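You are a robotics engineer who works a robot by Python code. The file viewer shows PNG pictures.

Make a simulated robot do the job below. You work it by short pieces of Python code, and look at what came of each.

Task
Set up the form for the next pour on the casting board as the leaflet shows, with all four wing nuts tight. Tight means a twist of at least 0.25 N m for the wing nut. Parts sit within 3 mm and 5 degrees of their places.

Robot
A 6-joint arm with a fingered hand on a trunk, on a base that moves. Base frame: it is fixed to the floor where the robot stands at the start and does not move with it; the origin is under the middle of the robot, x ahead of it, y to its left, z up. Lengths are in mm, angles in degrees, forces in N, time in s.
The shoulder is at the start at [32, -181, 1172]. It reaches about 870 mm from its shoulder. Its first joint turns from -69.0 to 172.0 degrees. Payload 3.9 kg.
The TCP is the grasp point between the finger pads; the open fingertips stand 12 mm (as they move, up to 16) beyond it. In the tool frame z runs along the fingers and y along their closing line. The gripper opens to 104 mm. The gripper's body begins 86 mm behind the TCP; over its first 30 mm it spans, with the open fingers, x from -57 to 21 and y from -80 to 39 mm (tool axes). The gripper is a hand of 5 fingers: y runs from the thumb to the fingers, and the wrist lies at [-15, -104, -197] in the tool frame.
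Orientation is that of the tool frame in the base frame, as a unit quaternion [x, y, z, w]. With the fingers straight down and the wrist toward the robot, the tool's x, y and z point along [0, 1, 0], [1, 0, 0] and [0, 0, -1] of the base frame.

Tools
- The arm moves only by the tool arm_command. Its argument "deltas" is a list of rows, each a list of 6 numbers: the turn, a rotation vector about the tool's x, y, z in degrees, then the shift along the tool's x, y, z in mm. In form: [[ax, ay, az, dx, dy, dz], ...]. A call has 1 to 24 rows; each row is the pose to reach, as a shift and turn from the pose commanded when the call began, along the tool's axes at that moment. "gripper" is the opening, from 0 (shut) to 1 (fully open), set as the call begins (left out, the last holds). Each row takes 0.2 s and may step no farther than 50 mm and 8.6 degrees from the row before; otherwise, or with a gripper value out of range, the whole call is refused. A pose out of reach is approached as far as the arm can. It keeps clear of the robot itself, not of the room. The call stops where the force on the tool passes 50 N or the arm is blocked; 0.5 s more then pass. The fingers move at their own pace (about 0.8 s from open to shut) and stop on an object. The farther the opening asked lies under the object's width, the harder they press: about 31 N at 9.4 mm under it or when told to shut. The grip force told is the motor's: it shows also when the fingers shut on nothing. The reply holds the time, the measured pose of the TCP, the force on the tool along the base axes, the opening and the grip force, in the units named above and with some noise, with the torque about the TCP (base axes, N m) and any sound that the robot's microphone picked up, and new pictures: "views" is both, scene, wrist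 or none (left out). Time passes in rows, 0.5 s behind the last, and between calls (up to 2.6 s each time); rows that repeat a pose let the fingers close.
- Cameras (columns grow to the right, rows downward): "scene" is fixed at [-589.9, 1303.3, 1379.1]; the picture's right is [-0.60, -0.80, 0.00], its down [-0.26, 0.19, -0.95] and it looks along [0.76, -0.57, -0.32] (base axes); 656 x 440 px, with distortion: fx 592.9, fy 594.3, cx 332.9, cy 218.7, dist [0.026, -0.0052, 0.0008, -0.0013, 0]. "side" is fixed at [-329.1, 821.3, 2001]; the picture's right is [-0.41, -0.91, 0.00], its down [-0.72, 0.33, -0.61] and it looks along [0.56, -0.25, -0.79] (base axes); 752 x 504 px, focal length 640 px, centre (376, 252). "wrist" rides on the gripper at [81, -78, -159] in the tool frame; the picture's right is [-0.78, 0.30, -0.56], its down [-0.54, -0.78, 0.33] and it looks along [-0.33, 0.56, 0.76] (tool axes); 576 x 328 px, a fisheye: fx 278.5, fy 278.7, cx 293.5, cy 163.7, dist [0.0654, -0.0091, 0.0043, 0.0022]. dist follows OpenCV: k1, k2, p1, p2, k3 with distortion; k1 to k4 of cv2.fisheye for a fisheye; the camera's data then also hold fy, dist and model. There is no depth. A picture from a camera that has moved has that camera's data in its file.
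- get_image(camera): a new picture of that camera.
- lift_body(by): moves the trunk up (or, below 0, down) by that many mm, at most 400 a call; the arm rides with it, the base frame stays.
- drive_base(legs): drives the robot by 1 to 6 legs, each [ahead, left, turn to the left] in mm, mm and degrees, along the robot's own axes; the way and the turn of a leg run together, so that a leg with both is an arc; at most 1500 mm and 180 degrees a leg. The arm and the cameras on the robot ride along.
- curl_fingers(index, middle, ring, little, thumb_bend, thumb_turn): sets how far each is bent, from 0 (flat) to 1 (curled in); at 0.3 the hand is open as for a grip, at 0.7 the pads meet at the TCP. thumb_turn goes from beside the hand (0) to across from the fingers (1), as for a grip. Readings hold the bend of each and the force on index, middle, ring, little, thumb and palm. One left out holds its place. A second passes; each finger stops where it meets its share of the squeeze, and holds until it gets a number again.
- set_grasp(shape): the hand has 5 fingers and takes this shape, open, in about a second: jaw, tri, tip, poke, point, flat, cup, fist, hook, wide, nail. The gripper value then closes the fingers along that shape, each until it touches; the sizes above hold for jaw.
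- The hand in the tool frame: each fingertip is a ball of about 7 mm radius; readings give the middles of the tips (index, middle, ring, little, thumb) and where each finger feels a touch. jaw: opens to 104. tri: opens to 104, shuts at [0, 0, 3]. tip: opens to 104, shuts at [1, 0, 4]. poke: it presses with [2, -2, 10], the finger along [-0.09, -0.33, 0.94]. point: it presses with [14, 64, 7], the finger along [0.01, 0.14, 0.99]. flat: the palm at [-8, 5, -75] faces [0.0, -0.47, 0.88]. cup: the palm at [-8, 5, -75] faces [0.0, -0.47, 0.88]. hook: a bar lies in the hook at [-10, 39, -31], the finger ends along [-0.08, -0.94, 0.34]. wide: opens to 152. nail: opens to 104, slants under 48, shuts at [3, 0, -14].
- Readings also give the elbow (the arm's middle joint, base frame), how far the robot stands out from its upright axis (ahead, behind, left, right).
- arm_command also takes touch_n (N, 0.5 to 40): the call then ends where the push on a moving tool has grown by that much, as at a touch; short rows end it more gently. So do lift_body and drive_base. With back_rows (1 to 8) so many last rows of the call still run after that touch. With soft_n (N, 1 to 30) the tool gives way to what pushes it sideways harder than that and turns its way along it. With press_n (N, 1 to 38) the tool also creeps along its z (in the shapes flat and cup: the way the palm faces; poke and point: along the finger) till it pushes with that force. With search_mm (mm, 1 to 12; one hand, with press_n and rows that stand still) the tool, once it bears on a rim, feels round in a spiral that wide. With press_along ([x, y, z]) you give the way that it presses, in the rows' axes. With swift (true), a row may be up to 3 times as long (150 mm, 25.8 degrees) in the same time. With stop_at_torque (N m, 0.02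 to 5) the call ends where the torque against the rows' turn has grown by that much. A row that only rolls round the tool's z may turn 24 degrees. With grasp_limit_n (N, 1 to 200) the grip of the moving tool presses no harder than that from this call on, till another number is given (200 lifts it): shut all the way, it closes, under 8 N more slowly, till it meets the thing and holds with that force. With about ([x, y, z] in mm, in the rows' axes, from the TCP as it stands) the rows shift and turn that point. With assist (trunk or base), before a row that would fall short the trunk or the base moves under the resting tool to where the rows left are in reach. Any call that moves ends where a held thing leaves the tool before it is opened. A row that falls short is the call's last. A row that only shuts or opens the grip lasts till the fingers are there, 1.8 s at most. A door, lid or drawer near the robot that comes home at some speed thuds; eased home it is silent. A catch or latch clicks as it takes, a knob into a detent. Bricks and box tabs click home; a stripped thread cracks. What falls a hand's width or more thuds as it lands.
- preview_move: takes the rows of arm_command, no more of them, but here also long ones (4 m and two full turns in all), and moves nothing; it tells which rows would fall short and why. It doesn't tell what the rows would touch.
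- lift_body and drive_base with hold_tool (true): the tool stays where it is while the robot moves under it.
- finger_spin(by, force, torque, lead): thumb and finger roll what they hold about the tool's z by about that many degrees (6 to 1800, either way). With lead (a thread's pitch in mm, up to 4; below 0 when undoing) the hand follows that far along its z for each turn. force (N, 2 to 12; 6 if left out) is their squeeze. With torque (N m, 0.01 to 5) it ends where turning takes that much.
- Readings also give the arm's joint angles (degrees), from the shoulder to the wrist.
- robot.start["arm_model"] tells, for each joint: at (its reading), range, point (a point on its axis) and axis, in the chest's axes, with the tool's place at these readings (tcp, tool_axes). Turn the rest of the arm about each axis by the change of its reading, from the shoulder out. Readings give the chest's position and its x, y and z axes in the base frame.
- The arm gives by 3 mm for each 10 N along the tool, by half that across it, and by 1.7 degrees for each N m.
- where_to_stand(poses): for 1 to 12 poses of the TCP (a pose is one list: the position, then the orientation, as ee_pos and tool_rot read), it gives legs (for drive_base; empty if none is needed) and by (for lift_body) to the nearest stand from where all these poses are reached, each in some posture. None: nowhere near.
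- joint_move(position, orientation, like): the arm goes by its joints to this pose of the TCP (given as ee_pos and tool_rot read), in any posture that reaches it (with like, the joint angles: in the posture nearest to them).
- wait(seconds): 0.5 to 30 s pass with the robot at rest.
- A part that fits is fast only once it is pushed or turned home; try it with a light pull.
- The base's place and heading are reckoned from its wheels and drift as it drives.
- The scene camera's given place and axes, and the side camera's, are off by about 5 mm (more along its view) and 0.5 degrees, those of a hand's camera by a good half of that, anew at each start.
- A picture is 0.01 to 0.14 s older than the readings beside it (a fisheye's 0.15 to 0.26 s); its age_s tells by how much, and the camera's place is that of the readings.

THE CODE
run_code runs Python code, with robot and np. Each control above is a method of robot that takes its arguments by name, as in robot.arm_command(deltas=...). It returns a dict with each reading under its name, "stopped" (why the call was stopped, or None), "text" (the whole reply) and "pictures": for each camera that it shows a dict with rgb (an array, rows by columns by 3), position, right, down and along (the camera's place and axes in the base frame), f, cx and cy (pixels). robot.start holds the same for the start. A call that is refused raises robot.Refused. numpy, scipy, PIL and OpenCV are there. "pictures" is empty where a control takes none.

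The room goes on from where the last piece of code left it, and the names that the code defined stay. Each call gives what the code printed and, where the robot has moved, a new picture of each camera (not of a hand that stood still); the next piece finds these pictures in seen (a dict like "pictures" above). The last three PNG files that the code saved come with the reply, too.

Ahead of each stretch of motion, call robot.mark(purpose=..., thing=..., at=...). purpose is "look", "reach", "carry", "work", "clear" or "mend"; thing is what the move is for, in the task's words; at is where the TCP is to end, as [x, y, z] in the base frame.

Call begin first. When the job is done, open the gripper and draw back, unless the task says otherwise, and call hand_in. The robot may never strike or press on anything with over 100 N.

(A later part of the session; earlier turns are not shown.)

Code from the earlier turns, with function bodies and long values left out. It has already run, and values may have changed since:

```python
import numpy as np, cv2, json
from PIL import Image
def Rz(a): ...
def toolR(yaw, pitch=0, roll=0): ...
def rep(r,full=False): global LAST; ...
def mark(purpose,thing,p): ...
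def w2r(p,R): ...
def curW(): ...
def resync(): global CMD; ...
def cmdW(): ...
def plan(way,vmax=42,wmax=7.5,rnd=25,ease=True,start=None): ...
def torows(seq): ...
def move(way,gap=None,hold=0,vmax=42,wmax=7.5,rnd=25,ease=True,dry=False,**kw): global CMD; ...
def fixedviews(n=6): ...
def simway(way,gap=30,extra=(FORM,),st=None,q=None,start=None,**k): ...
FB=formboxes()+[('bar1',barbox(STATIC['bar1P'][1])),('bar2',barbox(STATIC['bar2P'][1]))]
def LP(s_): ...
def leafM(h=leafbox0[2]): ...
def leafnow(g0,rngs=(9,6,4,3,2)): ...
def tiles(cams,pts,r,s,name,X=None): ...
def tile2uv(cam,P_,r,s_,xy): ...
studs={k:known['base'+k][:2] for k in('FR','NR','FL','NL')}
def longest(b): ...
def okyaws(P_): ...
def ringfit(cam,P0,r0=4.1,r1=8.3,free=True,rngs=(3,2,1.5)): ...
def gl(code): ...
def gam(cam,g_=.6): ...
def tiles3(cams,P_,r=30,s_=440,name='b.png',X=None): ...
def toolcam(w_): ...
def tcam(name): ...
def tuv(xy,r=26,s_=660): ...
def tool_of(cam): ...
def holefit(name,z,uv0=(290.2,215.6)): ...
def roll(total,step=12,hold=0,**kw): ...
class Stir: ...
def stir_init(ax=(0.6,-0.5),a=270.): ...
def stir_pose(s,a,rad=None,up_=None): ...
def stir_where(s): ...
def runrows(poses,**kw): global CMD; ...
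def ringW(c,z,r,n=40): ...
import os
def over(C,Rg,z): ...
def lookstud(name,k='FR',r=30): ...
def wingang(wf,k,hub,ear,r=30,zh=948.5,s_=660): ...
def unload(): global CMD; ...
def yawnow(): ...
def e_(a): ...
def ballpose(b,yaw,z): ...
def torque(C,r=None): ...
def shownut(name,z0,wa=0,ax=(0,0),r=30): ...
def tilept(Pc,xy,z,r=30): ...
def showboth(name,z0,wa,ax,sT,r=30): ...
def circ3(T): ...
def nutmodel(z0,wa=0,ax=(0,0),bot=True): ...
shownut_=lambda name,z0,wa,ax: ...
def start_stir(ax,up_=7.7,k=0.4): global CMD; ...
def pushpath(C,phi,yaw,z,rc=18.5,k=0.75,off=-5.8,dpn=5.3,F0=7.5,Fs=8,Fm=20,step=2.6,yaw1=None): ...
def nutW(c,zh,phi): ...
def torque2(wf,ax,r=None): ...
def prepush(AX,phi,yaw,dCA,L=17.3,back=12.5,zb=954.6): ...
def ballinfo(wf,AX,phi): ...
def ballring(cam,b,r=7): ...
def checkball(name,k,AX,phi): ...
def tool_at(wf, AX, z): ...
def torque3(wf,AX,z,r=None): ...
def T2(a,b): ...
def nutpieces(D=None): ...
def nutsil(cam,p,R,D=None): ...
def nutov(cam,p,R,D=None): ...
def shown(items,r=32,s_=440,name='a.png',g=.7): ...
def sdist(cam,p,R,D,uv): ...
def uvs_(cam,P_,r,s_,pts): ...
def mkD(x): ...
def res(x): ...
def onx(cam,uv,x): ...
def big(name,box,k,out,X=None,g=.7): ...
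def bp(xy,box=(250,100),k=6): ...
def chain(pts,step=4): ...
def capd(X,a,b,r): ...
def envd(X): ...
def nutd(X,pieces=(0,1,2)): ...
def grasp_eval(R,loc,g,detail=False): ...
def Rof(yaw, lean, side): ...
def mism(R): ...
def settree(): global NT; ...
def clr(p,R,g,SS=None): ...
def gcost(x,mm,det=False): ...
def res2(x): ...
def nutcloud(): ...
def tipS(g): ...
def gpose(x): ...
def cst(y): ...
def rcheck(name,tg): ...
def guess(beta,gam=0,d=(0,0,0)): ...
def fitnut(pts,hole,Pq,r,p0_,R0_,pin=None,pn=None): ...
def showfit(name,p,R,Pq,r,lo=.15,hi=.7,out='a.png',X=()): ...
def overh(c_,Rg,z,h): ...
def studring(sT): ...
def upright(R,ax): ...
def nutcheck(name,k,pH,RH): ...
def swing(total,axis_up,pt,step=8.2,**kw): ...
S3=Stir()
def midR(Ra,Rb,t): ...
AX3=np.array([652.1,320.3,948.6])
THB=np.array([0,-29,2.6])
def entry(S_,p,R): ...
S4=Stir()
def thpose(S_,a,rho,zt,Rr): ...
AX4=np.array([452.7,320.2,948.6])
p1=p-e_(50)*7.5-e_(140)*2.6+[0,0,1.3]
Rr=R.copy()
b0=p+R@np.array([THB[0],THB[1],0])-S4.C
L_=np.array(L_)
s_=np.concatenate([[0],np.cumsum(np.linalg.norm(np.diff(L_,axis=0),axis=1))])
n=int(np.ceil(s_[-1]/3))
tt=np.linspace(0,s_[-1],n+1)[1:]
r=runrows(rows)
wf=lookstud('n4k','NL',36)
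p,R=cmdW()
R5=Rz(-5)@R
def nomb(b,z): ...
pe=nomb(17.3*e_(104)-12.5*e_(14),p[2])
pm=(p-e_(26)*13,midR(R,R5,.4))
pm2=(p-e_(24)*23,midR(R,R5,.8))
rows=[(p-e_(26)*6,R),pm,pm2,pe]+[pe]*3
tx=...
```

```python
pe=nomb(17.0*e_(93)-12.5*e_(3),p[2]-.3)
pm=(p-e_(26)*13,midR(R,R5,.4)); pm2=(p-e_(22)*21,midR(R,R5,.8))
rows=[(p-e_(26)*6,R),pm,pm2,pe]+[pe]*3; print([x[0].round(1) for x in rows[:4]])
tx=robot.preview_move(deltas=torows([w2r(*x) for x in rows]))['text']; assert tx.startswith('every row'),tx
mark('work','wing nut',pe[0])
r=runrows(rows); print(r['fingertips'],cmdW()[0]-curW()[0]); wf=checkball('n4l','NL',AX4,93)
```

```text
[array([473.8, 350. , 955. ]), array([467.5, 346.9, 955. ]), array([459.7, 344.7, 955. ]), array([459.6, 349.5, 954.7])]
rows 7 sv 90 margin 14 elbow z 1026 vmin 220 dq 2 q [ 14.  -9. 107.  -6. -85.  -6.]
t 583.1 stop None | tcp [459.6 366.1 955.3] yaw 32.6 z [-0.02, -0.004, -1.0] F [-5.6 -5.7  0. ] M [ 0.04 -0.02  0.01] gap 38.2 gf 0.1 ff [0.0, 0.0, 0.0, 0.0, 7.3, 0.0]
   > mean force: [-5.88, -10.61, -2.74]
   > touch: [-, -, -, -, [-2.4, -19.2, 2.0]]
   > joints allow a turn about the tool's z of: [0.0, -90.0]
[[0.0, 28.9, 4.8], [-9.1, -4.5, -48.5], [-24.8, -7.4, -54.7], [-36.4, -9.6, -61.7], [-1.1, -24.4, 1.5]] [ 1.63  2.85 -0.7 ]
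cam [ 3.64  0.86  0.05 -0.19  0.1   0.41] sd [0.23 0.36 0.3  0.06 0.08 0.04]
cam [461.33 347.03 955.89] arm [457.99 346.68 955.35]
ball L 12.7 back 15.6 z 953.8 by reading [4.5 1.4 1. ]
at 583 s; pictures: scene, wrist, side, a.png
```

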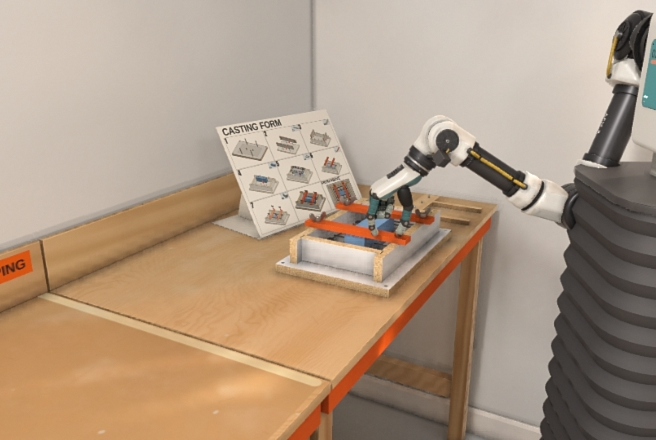

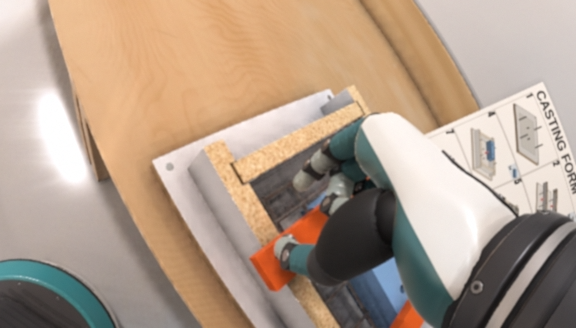

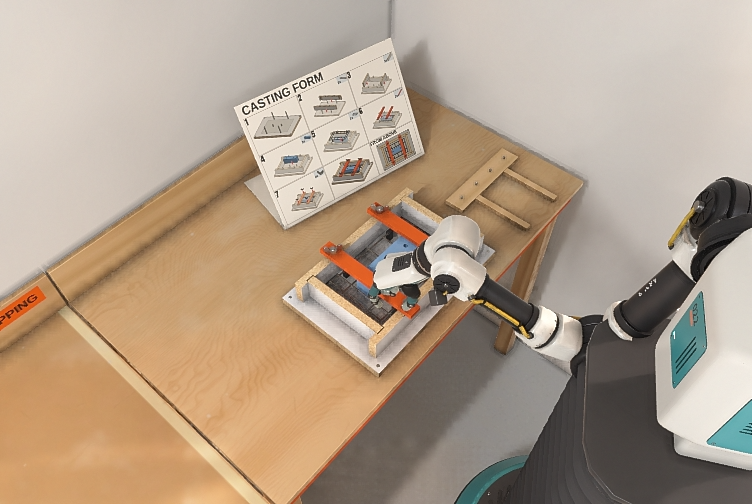

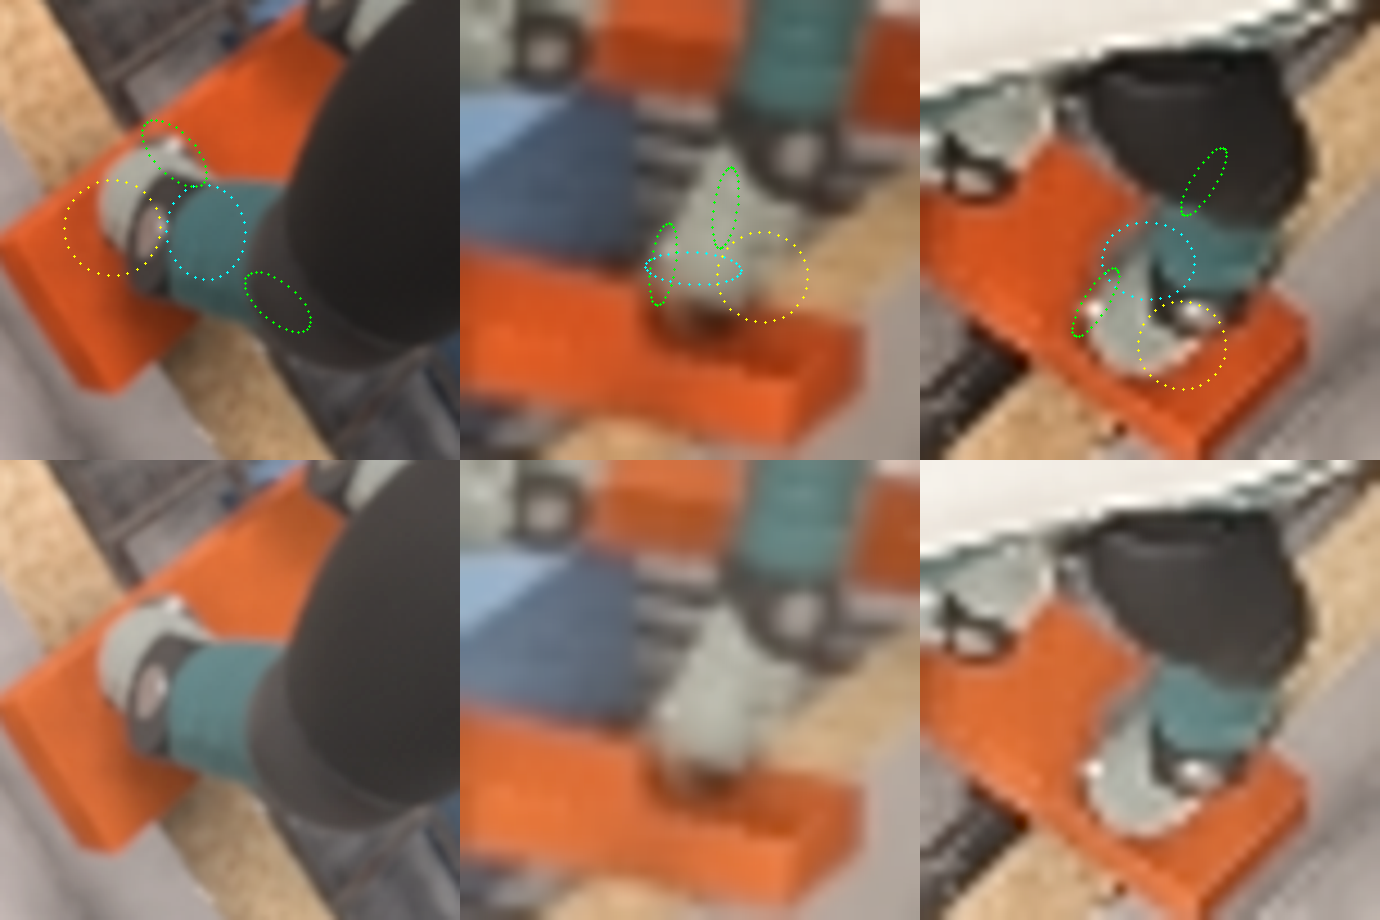

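```python
r=rep(robot.wait(seconds=0.5)); print(r['fingertips'],cmdW()[0]-curW()[0]); wf=checkball('n4m','NL',AX4,93)
```

```text
t 583.6 stop None | tcp [461.1 366.1 956.4] yaw 32.7 z [-0.017, -0.004, -1.0] F [-4.  -4.1 -0.2] M [0.06 0.02 0.  ] gap 39.1 gf 0.1 ff [0.1, 0.1, 0.0, 0.0, 4.4, 0.0]
   > mean force: [-2.85, -6.17, -0.65]
   > touch: [-, -, -, -, [-0.9, -19.5, 2.9]]
[[0.0, 28.9, 4.8], [-9.1, -4.5, -48.5], [-24.8, -7.4, -54.7], [-36.4, -9.6, -61.7], [0.5, -24.8, 2.8]] [ 0.11  2.92 -1.8 ]
cam [ 5.14  1.7   1.25 -0.15  0.1   0.36] sd [0.25 0.38 0.31 0.07 0.08 0.04]
cam [462.63 348.65 957.54] arm [459.51 346.61 956.45]
ball L 14.2 back 14.2 z 955.4 by reading [ 3.3  2.6 -0.3]
at 584 s; pictures: scene, wrist, side, a.png
```

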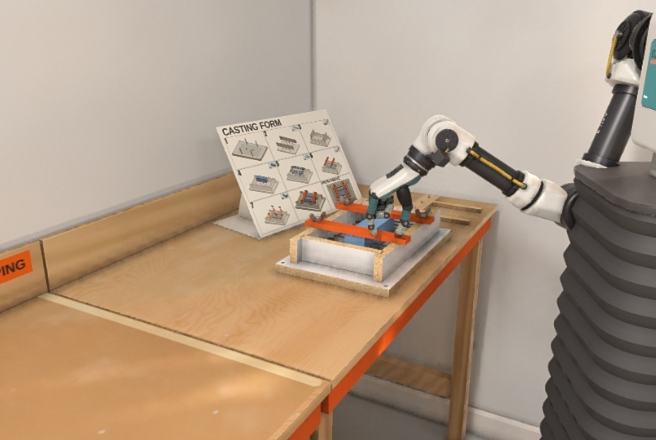

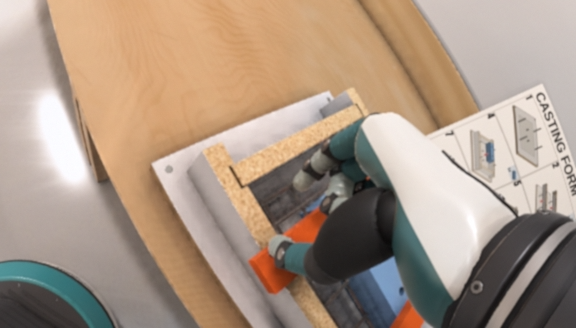

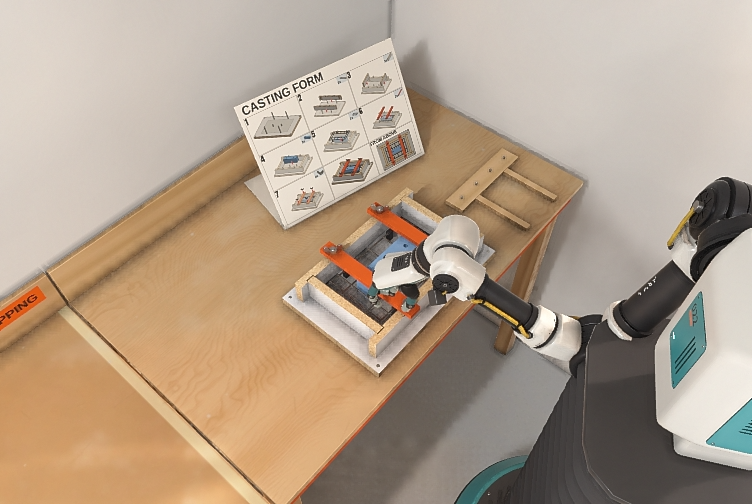

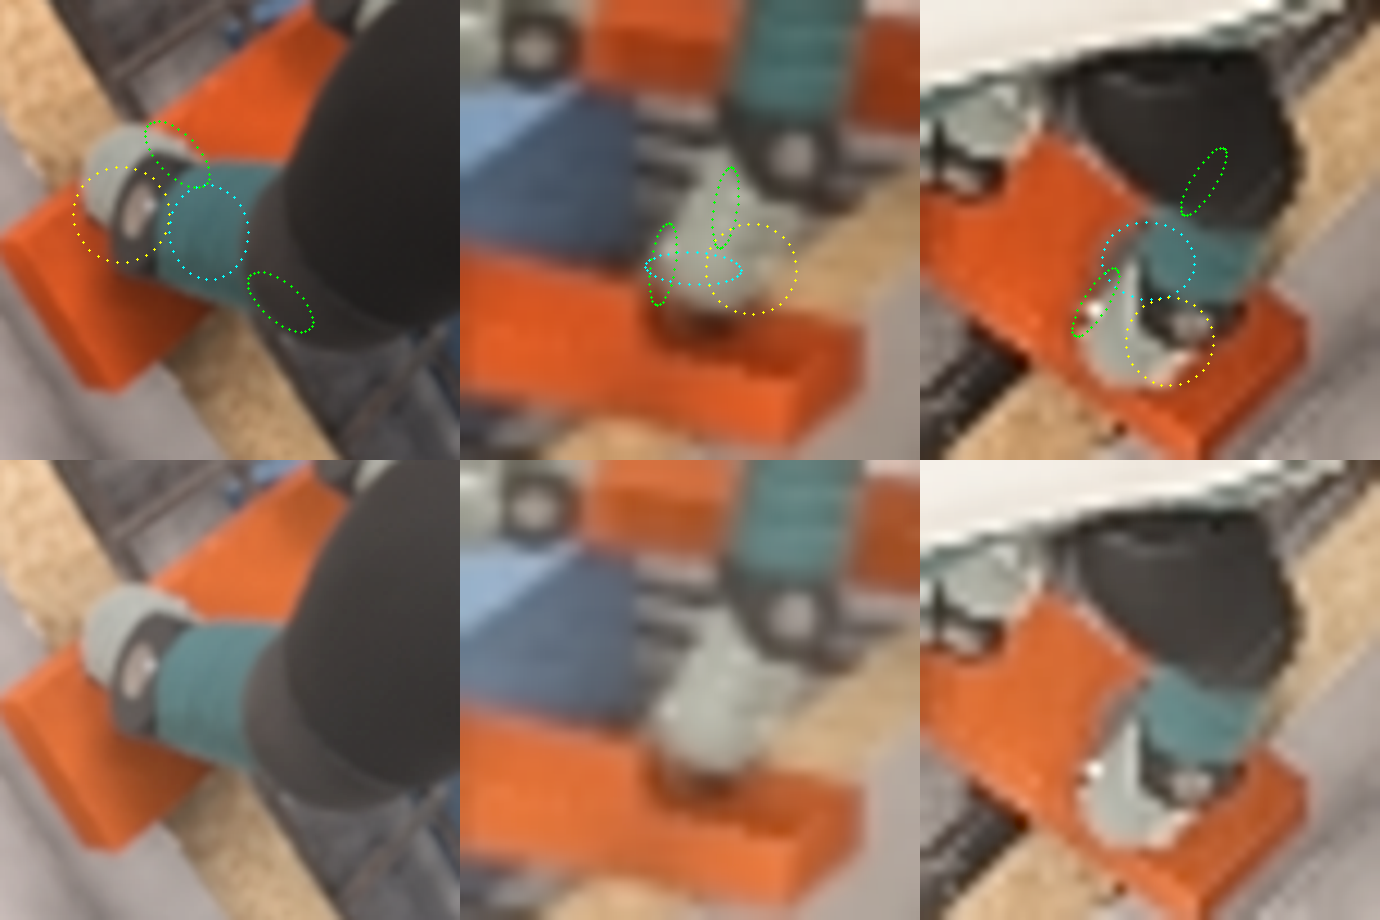

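```python
p,R=cmdW(); b0=(p+R@np.array([THB[0],THB[1],0])-S4.C)[:2]; print(b0)
K=np.array([b0,(-5.2,17.6),(3.5,19.6),(9,19.0),(14.1,17.0)]); s_=np.concatenate([[0],np.cumsum(np.linalg.norm(np.diff(K,axis=0),axis=1))])
tt=np.linspace(0,s_[-1],11)[1:]
rows=[nomb(np.array([np.interp(t,s_,K[:,0]),np.interp(t,s_,K[:,1]),0]),p[2]) for t in tt]; rows+=[rows[-1]]*4
tx=robot.preview_move(deltas=torows([w2r(*x) for x in rows]))['text']; assert tx.startswith('every row'),tx
mark('work','wing nut',rows[-1][0])
r=runrows(rows); print(r['fingertips'],r['bend'],cmdW()[0]-curW()[0])
wf=lookstud('n4n','NL',36); torque(S4.C); torque2(wf,AX4[:2])
```

```text
[-13.37  16.32]
rows 14 sv 90 margin 14 elbow z 1026 vmin 227 dq 1 q [ 17.  -6. 103.  -3. -84.  -5.]
t 586.9 stop None | tcp [478.9 372.5 955.2] yaw 31.9 z [-0.034, -0.002, -0.999] F [-25.8   2.5   2.2] M [-0.03  0.1  -0.5 ] gap 43.1 gf 0.1 ff [0.0, 0.0, 0.0, 0.1, 25.0, 0.1]
   > mean force: [-21.89, -7.76, 2.47]
   > touch: [-, -, -, -, [-2.2, -29.4, 2.8]]
   > joints allow a turn about the tool's z of: [10.0, -90.0]
[[0.0, 28.9, 4.8], [-9.1, -4.5, -48.5], [-24.8, -7.4, -54.7], [-36.4, -9.6, -61.7], [1.8, -32.4, 2.7]] [0.52, 0.93, 0.95, 0.96, 0.55, 1.0] [ 9.62 -2.45 -0.61]
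cam [ 4.84  1.02  1.95 -0.23  0.12  0.43] sd [0.25 0.34 0.29 0.07 0.08 0.04]
tool [481.87 353.8  957.59] 30.403231665793367 arm [477.47 352.65 955.26]
F [-23.1   2.6   2.5] torque by sensor 0.376 by thumb lever 0.454 thumb rho 19.6 ang 89.0 z 953.5 thumb in tool [1.8, -32.4, 2.7]
camera-based torque: by sensor 0.352 | by touch 0.401 (rho 17.5 ang 74 z 955.6) | by ball 0.434 (rho 18.8 ang 89 z 955.8)
at 587 s; pictures: scene, wrist, side, a.png, b.png
```

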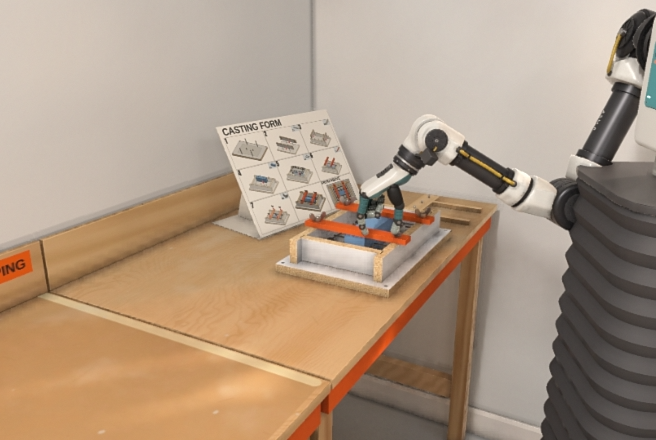

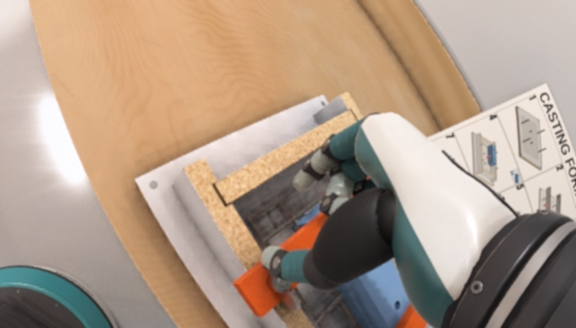

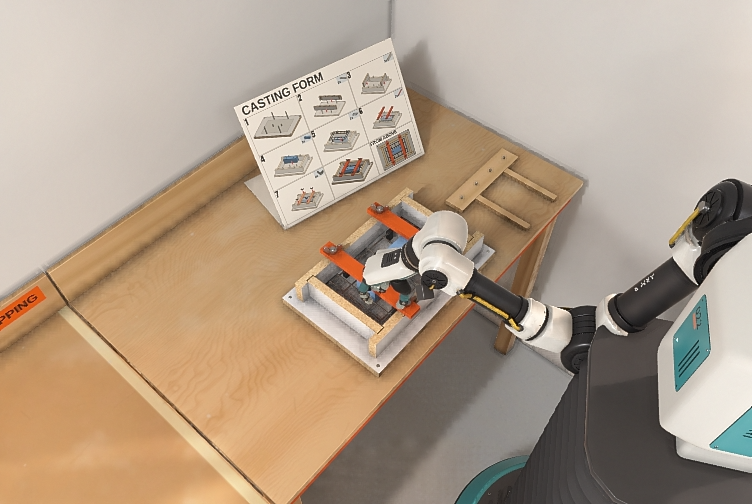

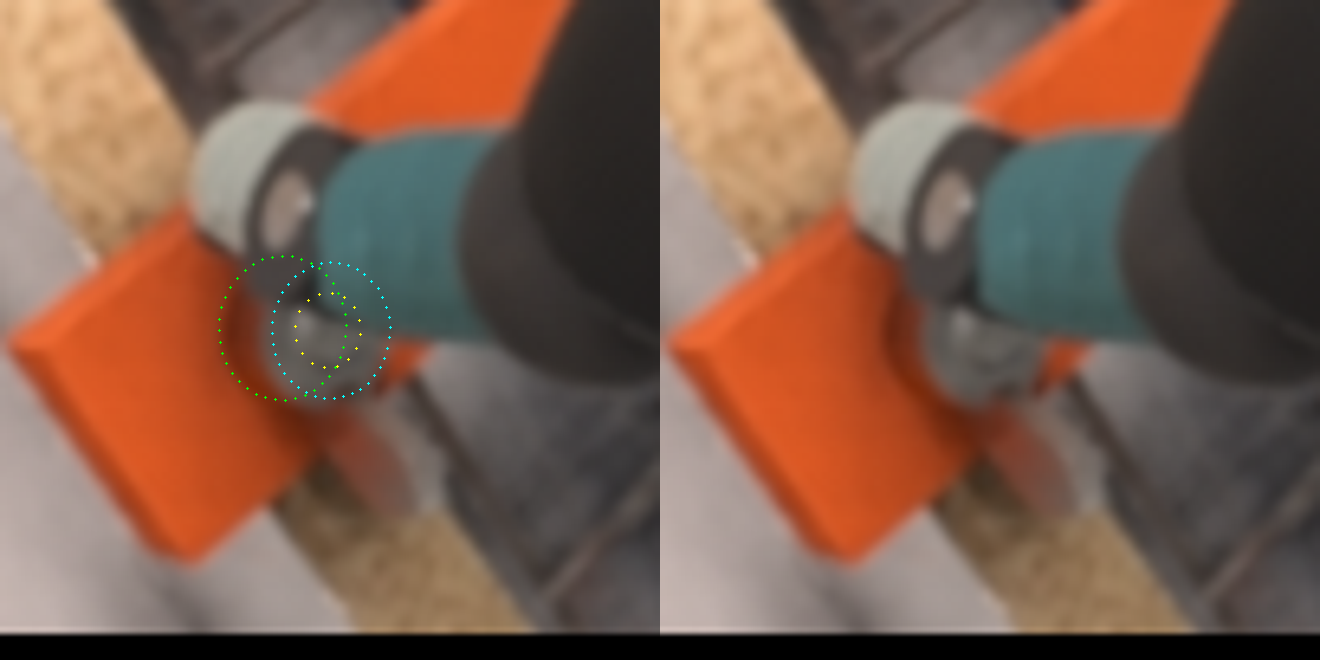

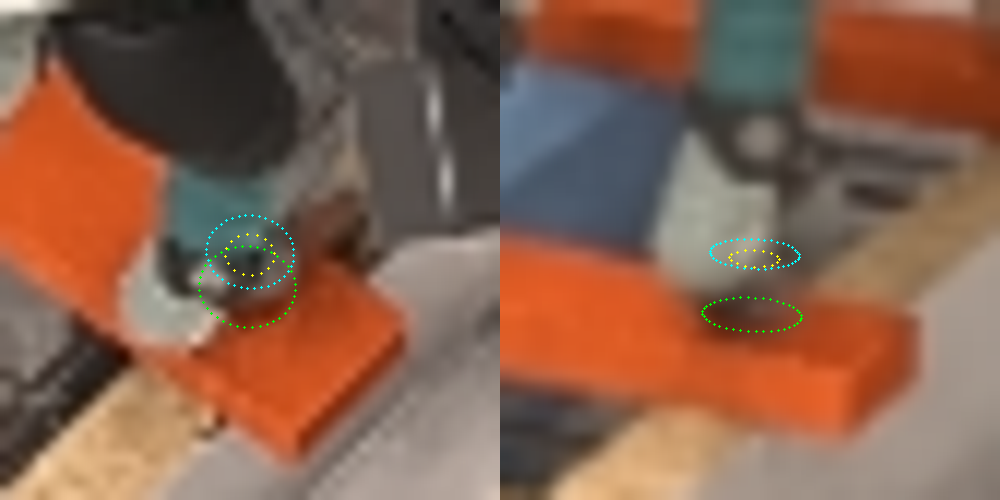

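```python
wingang(wf,'NL',(323,337),[((428,455),959.5),((415,510),955)],r=36)
p,R=cmdW(); rows=[(p+e_(-22)*3.8*t,R) for t in (.5,1)]; rows+=[rows[-1]]*4
mark('work','wing nut',rows[-1][0])
r=runrows(rows); print(r['fingertips'],r['bend'],cmdW()[0]-curW()[0])
wf=lookstud('n4o','NL',36); torque(S4.C); torque2(wf,AX4[:2])
```

```text
hub [451.9 319.7 948.5]
(428, 455) 959.5 rho 13.4 ang -101.5
(415, 510) 955 rho 19.6 ang -106.1
rows 6 sv 96 margin 18 elbow z 1033 vmin 223 dq 2 q [ 18.  -4. 102.  -2. -84.  -4.]
t 588.4 stop None | tcp [482.1 372.7 953.5] yaw 31.5 z [-0.033, 0.002, -0.999] F [-26.9   4.1   2.8] M [-0.07  0.12 -0.63] gap 42.4 gf 0.0 ff [0.1, 0.0, 0.1, 0.0, 26.3, 0.0]
   > mean force: [-26.82, -8.46, 2.53]
   > touch: [-, -, -, -, [-3.3, -30.8, 2.6]]
   > joints allow a turn about the tool's z of: [10.0, -90.0]
[[0.0, 28.9, 4.8], [-9.1, -4.5, -48.5], [-24.8, -7.4, -54.7], [-36.4, -9.6, -61.7], [1.3, -32.6, 3.1]] [0.52, 0.93, 0.95, 0.96, 0.55, 1.0] [ 9.97 -3.99  1.09]
cam [ 3.87  1.02  0.82 -0.23  0.04  0.43] sd [0.24 0.32 0.28 0.07 0.07 0.04]
tool [484.08 353.75 957.2 ] 30.203740686693433 arm [480.64 352.77 953.56]
F [-27.8   4.1   2.5] torque by sensor 0.471 by thumb lever 0.554 thumb rho 19.7 ang 79.8 z 951.3 thumb in tool [1.3, -32.6, 3.1]
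camera-based torque: by sensor 0.433 | by touch 0.449 (rho 16.5 ang 67 z 955.4) | by ball 0.519 (rho 18.4 ang 82 z 955.1)
at 588 s; pictures: scene, wrist, side, a.png, b.png
```

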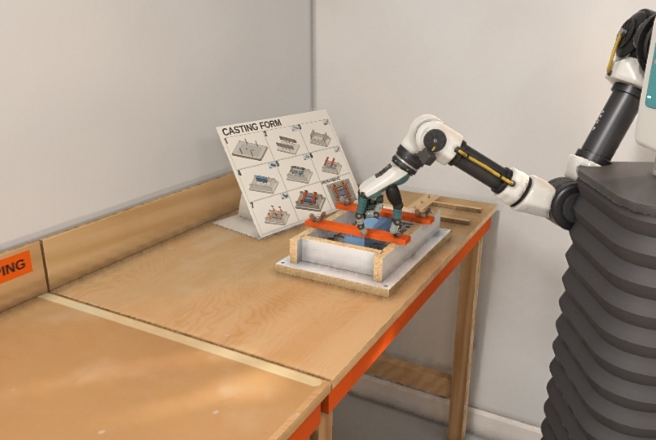

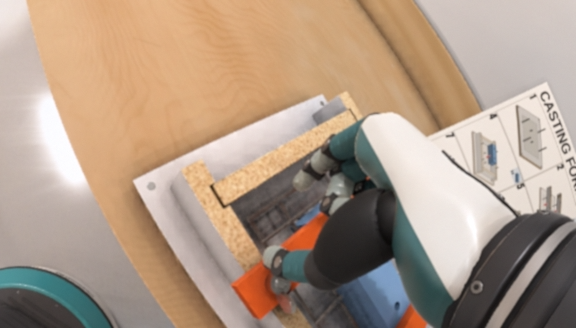

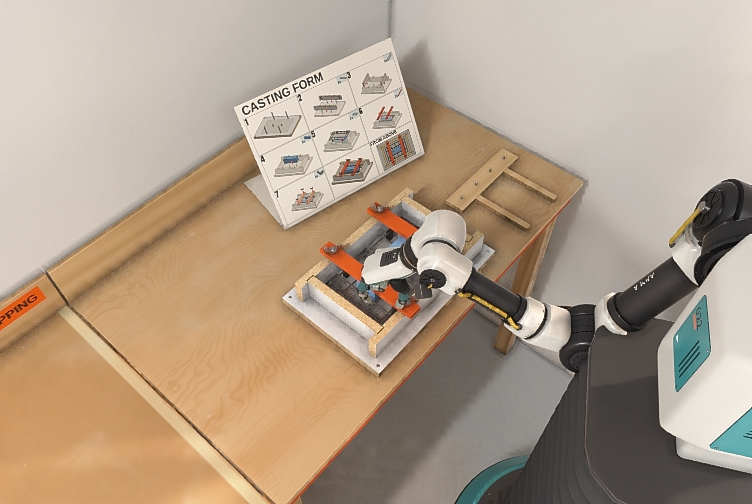

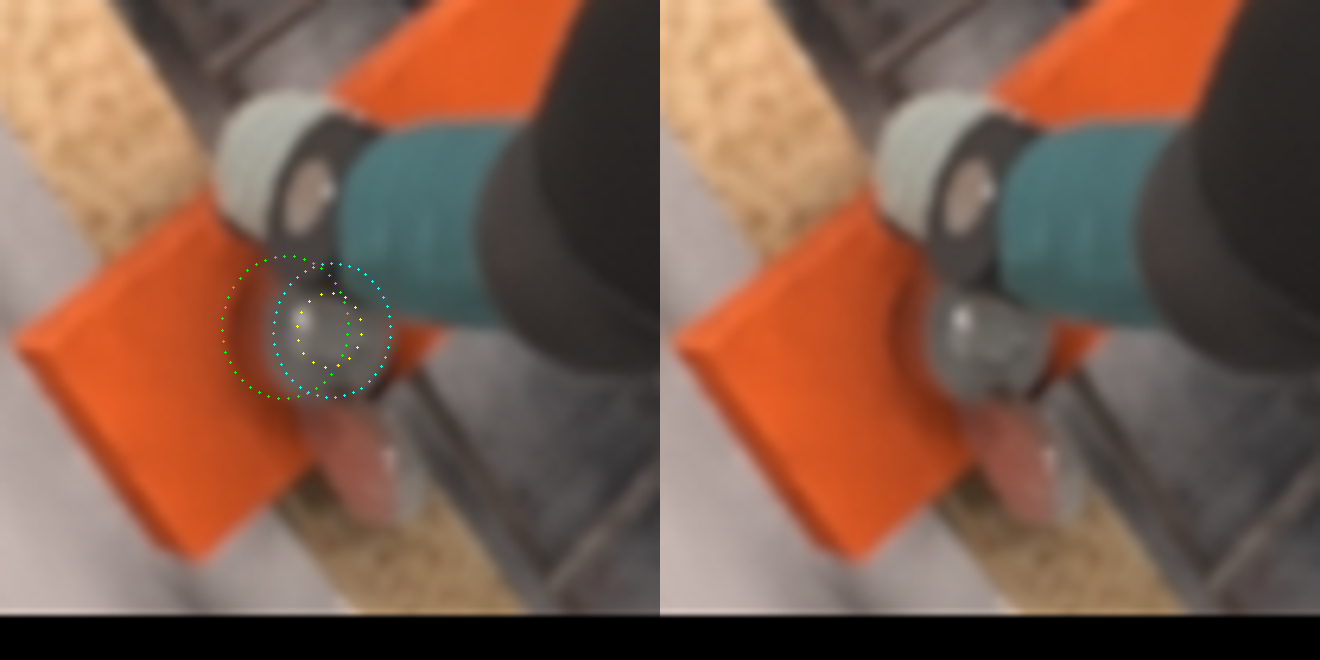

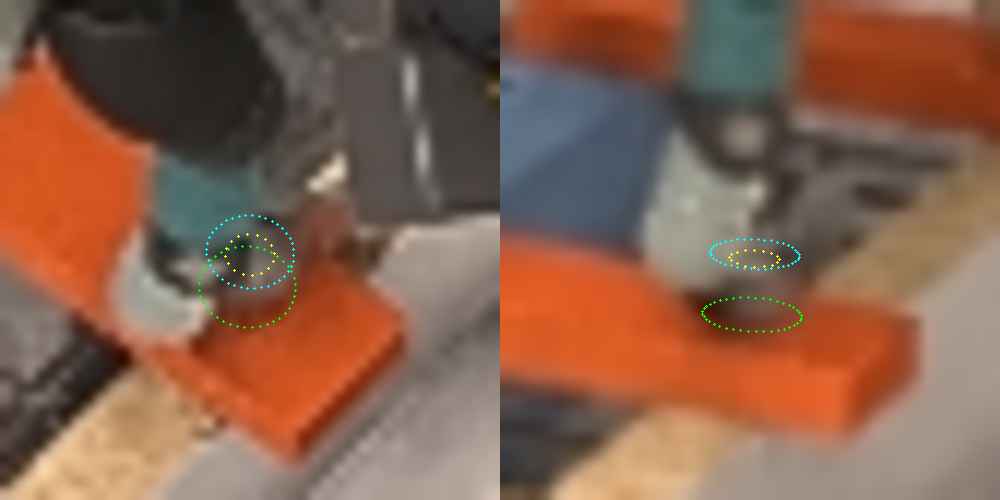

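```python
fv=fixedviews(); rowsI=[]
for cam in fv:
    ims=[]
    for k,ph in (('FL',55),('FR',31),('NR',42)):
        c2=dict(cam); c2['rgb']=(255*(cam['rgb']/255.)**.8).astype(np.uint8)
        tiles([c2],[np.array([*studs[k],952.])],30,460,'t.png',nutW(studs[k],948.6,ph)); ims.append(np.array(Image.open('t.png')))
    rowsI.append(np.hstack(ims))
os.remove('t.png'); Image.fromarray(np.vstack(rowsI)).save('a.png')
```

```text
at 588 s; pictures: a.png
```

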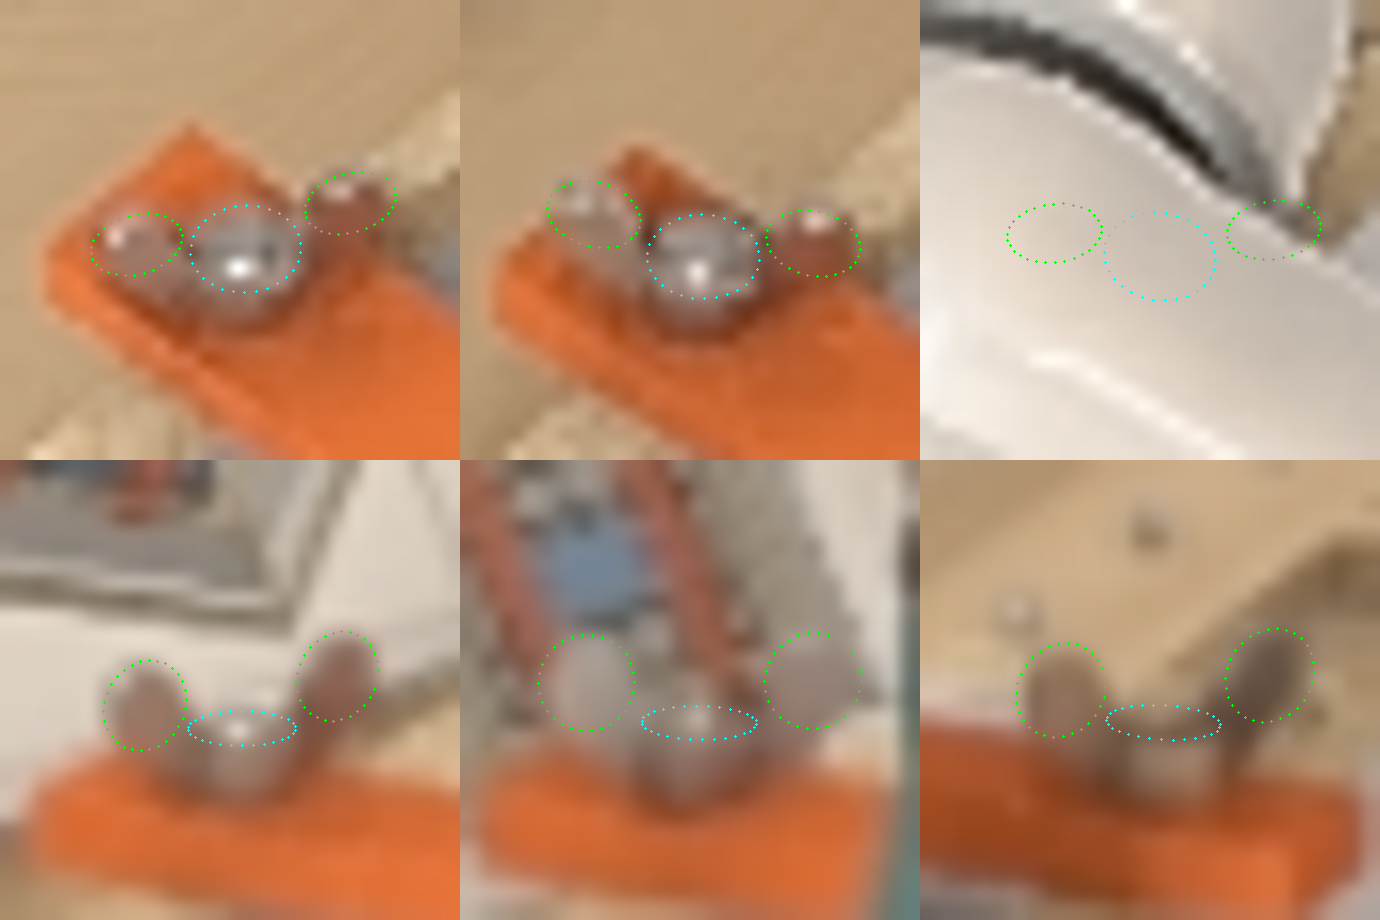

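```python
p,R=cmdW(); pb=p-e_(-8)*19
THB=np.array([0,-29,2.6]); dCA=np.array([3.8,1.4,1.5])
pp,Rp=prepush(AX3,55,-5,dCA,L=16.5,back=13.5,zb=954.3); print(pp)
w1=[(pb,R),(pb+[0,0,36],R)]
w2=[(np.array([555,350,997.]),toolR(20)),(np.array([pp[0]-12,pp[1]+2,992.]),Rp),(pp+[0,0,16],Rp),(pp,Rp)]
print(simway(w1+w2,50,extra=FB))
seq=plan(w1+w2,vmax=30,wmax=6,rnd=8); tx=robot.preview_move(deltas=torows(seq[:24]))['text']; print(len(seq),tx[:300]); assert tx.startswith('every row'),tx
mark('clear','wing nut',pb+[0,0,36])
move(w1,gap=60,vmax=13,rnd=6)
print(cmdW()[0]-curW()[0]); resync()
mark('reach','wing nut',pp)
r=move(w2,gap=44,vmax=26,wmax=6,rnd=14,hold=4); print(r['fingertips'],cmdW()[0]-curW()[0])
wf=checkball('n3k','FL',AX3,55)
```

```text
[675.6  337.63 955.4 ]
({'leaf': 140, 'room': 564, 'table': 87, 'far': 20, 'near': 20, 'eR': 193, 'eL': 21, 'coreP': 24, 'sFL': 10, 'sFR': 121, 'sNL': 3, 'sNR': 146, 'bar1': 7, 'bar2': 107, 'armroom': 376, 'arm': 116, 'sv': 68, 'mg': 16, 'err': 0}, array([ 48.23,   1.14,  45.36, -20.03, -62.87,  36.46]))
11 every row is in reach
fingertips at the last pose, as now bent (base frame): [[492.0, 624.0, 953.0], [464.0, 604.0, 1005.0], [467.0, 588.0, 1012.0], [469.0, 577.0, 1019.0], [433.0, 603.0, 954.0]]
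rows 6 sv 88 margin 16 elbow z 1029 vmin 225 dq 2 q [ 18.  -7. 109.  -5. -91.  -5.]
t 590.1 stop None | tcp [475.2 371.5 992. ] yaw 32.6 z [-0.015, -0.002, -1.0] F [-0.6 -0.7 -0.2] M [-0.03 -0.02  0.  ] gap 61.2 gf 0.0 ff [0.0, 0.1, 0.1, 0.0, 0.0, 0.1]
   > joints allow a turn about the tool's z of: [0.0, -80.0]
[-1.85 -0.32 -1.41]
rows 14 sv 73 margin 16 elbow z 1037 vmin 240 dq 10 q [ 47.   1.  49. -20. -65.  36.]
t 592.9 stop None | tcp [678.6 359.7 953.6] yaw -3.9 z [-0.002, -0.004, -1.0] F [-0.1  0.   0.1] M [-0.    0.04 -0.03] gap 43.0 gf 0.1 ff [0.1, 0.0, 0.0, 0.1, 0.1, 0.0]
   > mean force: [0.27, -0.16, -0.26]
   > joints allow a turn about the tool's z of: [30.0, -70.0]
[[0.8, 29.2, 3.8], [-8.6, -3.5, -46.8], [-24.8, -7.4, -54.7], [-36.5, -7.6, -62.3], [0.1, -30.2, 3.0]] [-1.29  1.46  1.58]
cam [ 6.43 -0.96  2.91 -0.52 -0.31  0.31] sd [0.38 0.33 0.27 0.09 0.09 0.06]
cam [680.32 336.7  956.19] arm [676.89 336.17 953.82]
ball L 15.3 back 11.5 z 953.9 by reading [-1.2  0.2 -0.4]
at 593 s; pictures: scene, wrist, side, a.png
```

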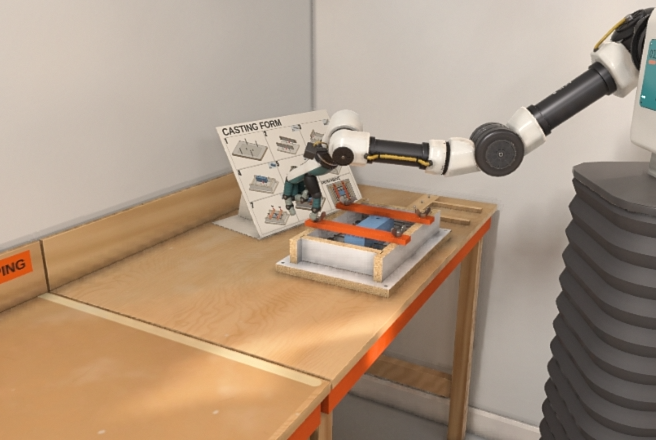

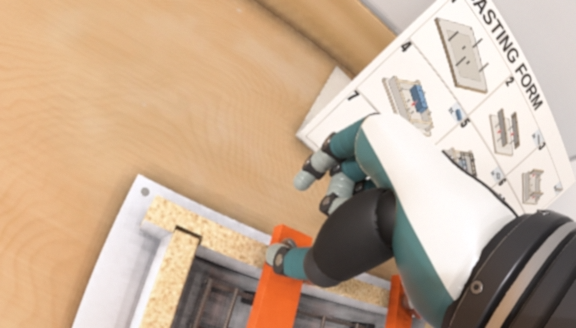

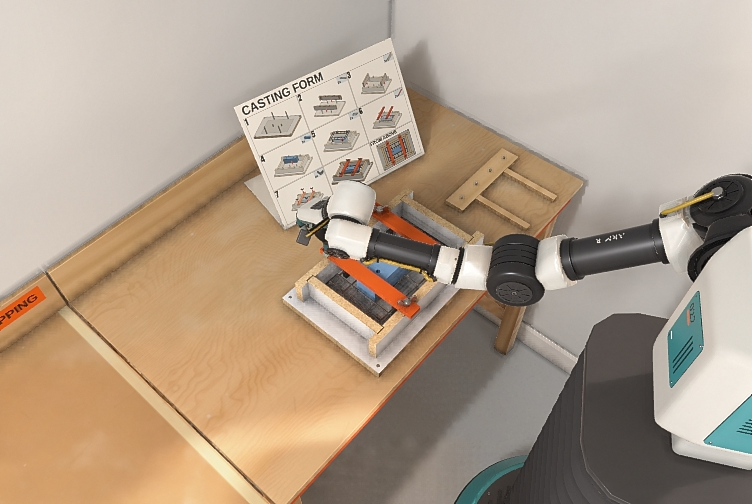

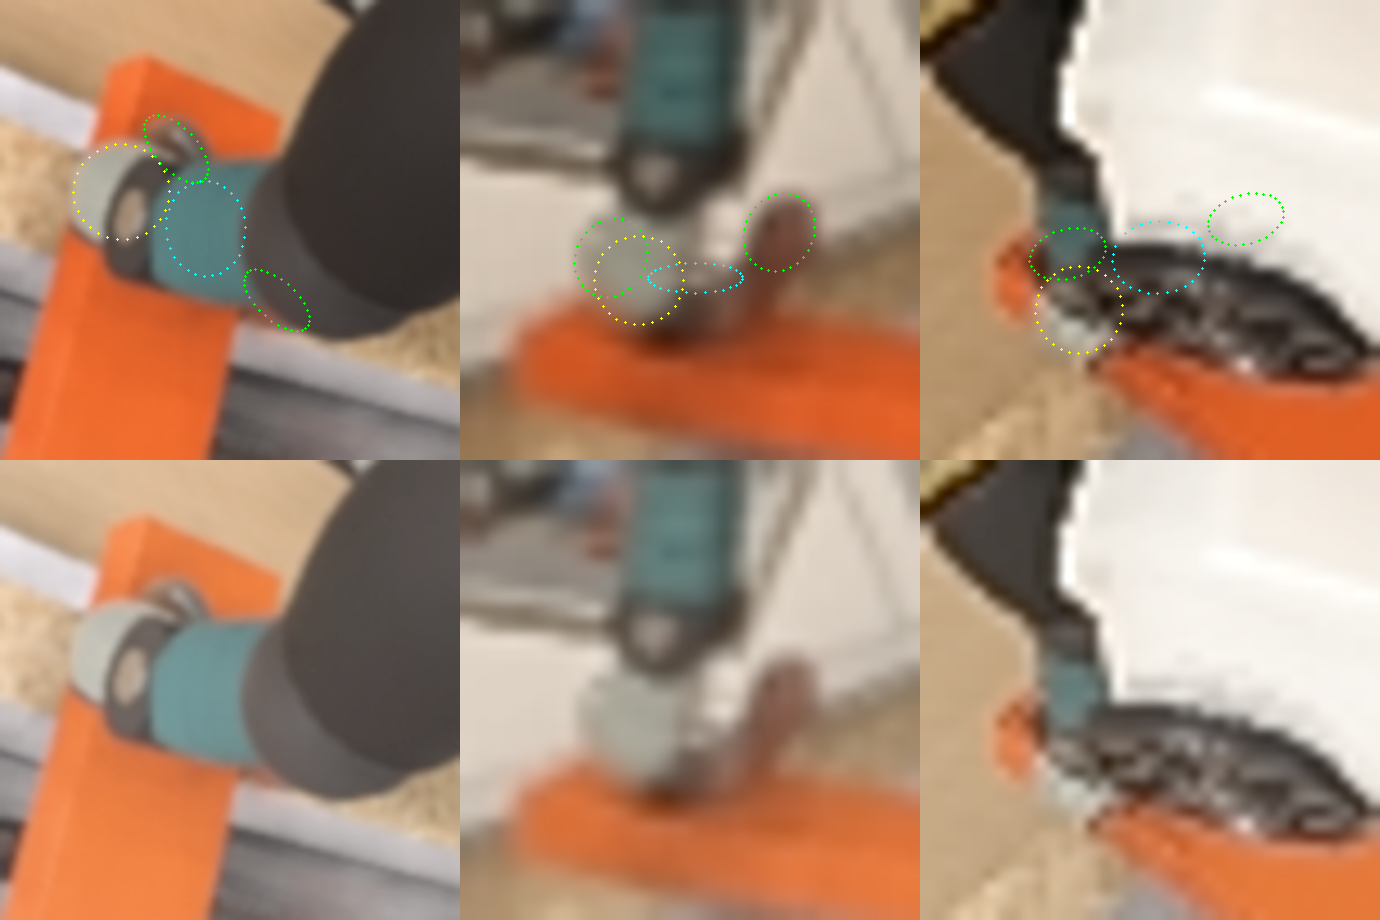

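```python
p,R=cmdW(); d=np.array([24.7+1.6,4.4-21.2,0])
rows=[(p+d*t,R) for t in np.linspace(0,1,11)[1:]]; rows+=[rows[-1]]*4
mark('work','wing nut',rows[-1][0])
r=runrows(rows); print(r['fingertips'],r['bend'],cmdW()[0]-curW()[0])
wf=lookstud('n3l','FL',36); torque(S3.C); torque2(wf,AX3[:2])
```

```text
rows 14 sv 56 margin 24 elbow z 1133 vmin 255 dq 1 q [ 52.   3.  39. -19. -60.  36.]
t 596.2 stop None | tcp [694.  354.4 953.8] yaw -4.4 z [-0.014, 0.001, -1.0] F [-24.3  12.2   0.7] M [ 0.02  0.1  -0.42] gap 46.4 gf 0.1 ff [0.0, 0.0, 0.0, 0.0, 25.0, 0.0]
   > mean force: [-23.83, 1.02, 1.73]
   > touch: [-, -, -, -, [-1.4, -32.7, 3.2]]
   > joints allow a turn about the tool's z of: [20.0, -50.0]
[[0.8, 29.2, 3.8], [-8.6, -3.5, -46.8], [-24.8, -7.4, -54.7], [-36.5, -7.6, -62.3], [1.6, -34.8, 3.1]] [0.53, 0.93, 0.95, 0.96, 0.53, 1.0] [ 9.7  -9.78  1.36]
cam [ 6.65  0.12  2.28 -0.73 -0.39  0.12] sd [0.37 0.34 0.3  0.09 0.09 0.05]
tool [696.07 331.05 956.52] -5.86004562835057 arm [692.2  330.61 954.04]
F [-21.   11.4   1.7] torque by sensor 0.326 by thumb lever 0.458 thumb rho 19.2 ang 60.8 z 951.4 thumb in tool [1.6, -34.8, 3.1]
camera-based torque: by sensor 0.305 | by touch 0.394 (rho 17.0 ang 49 z 954.3) | by ball 0.441 (rho 18.5 ang 59 z 954.4)
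at 596 s; pictures: scene, wrist, side, a.png, b.png
```

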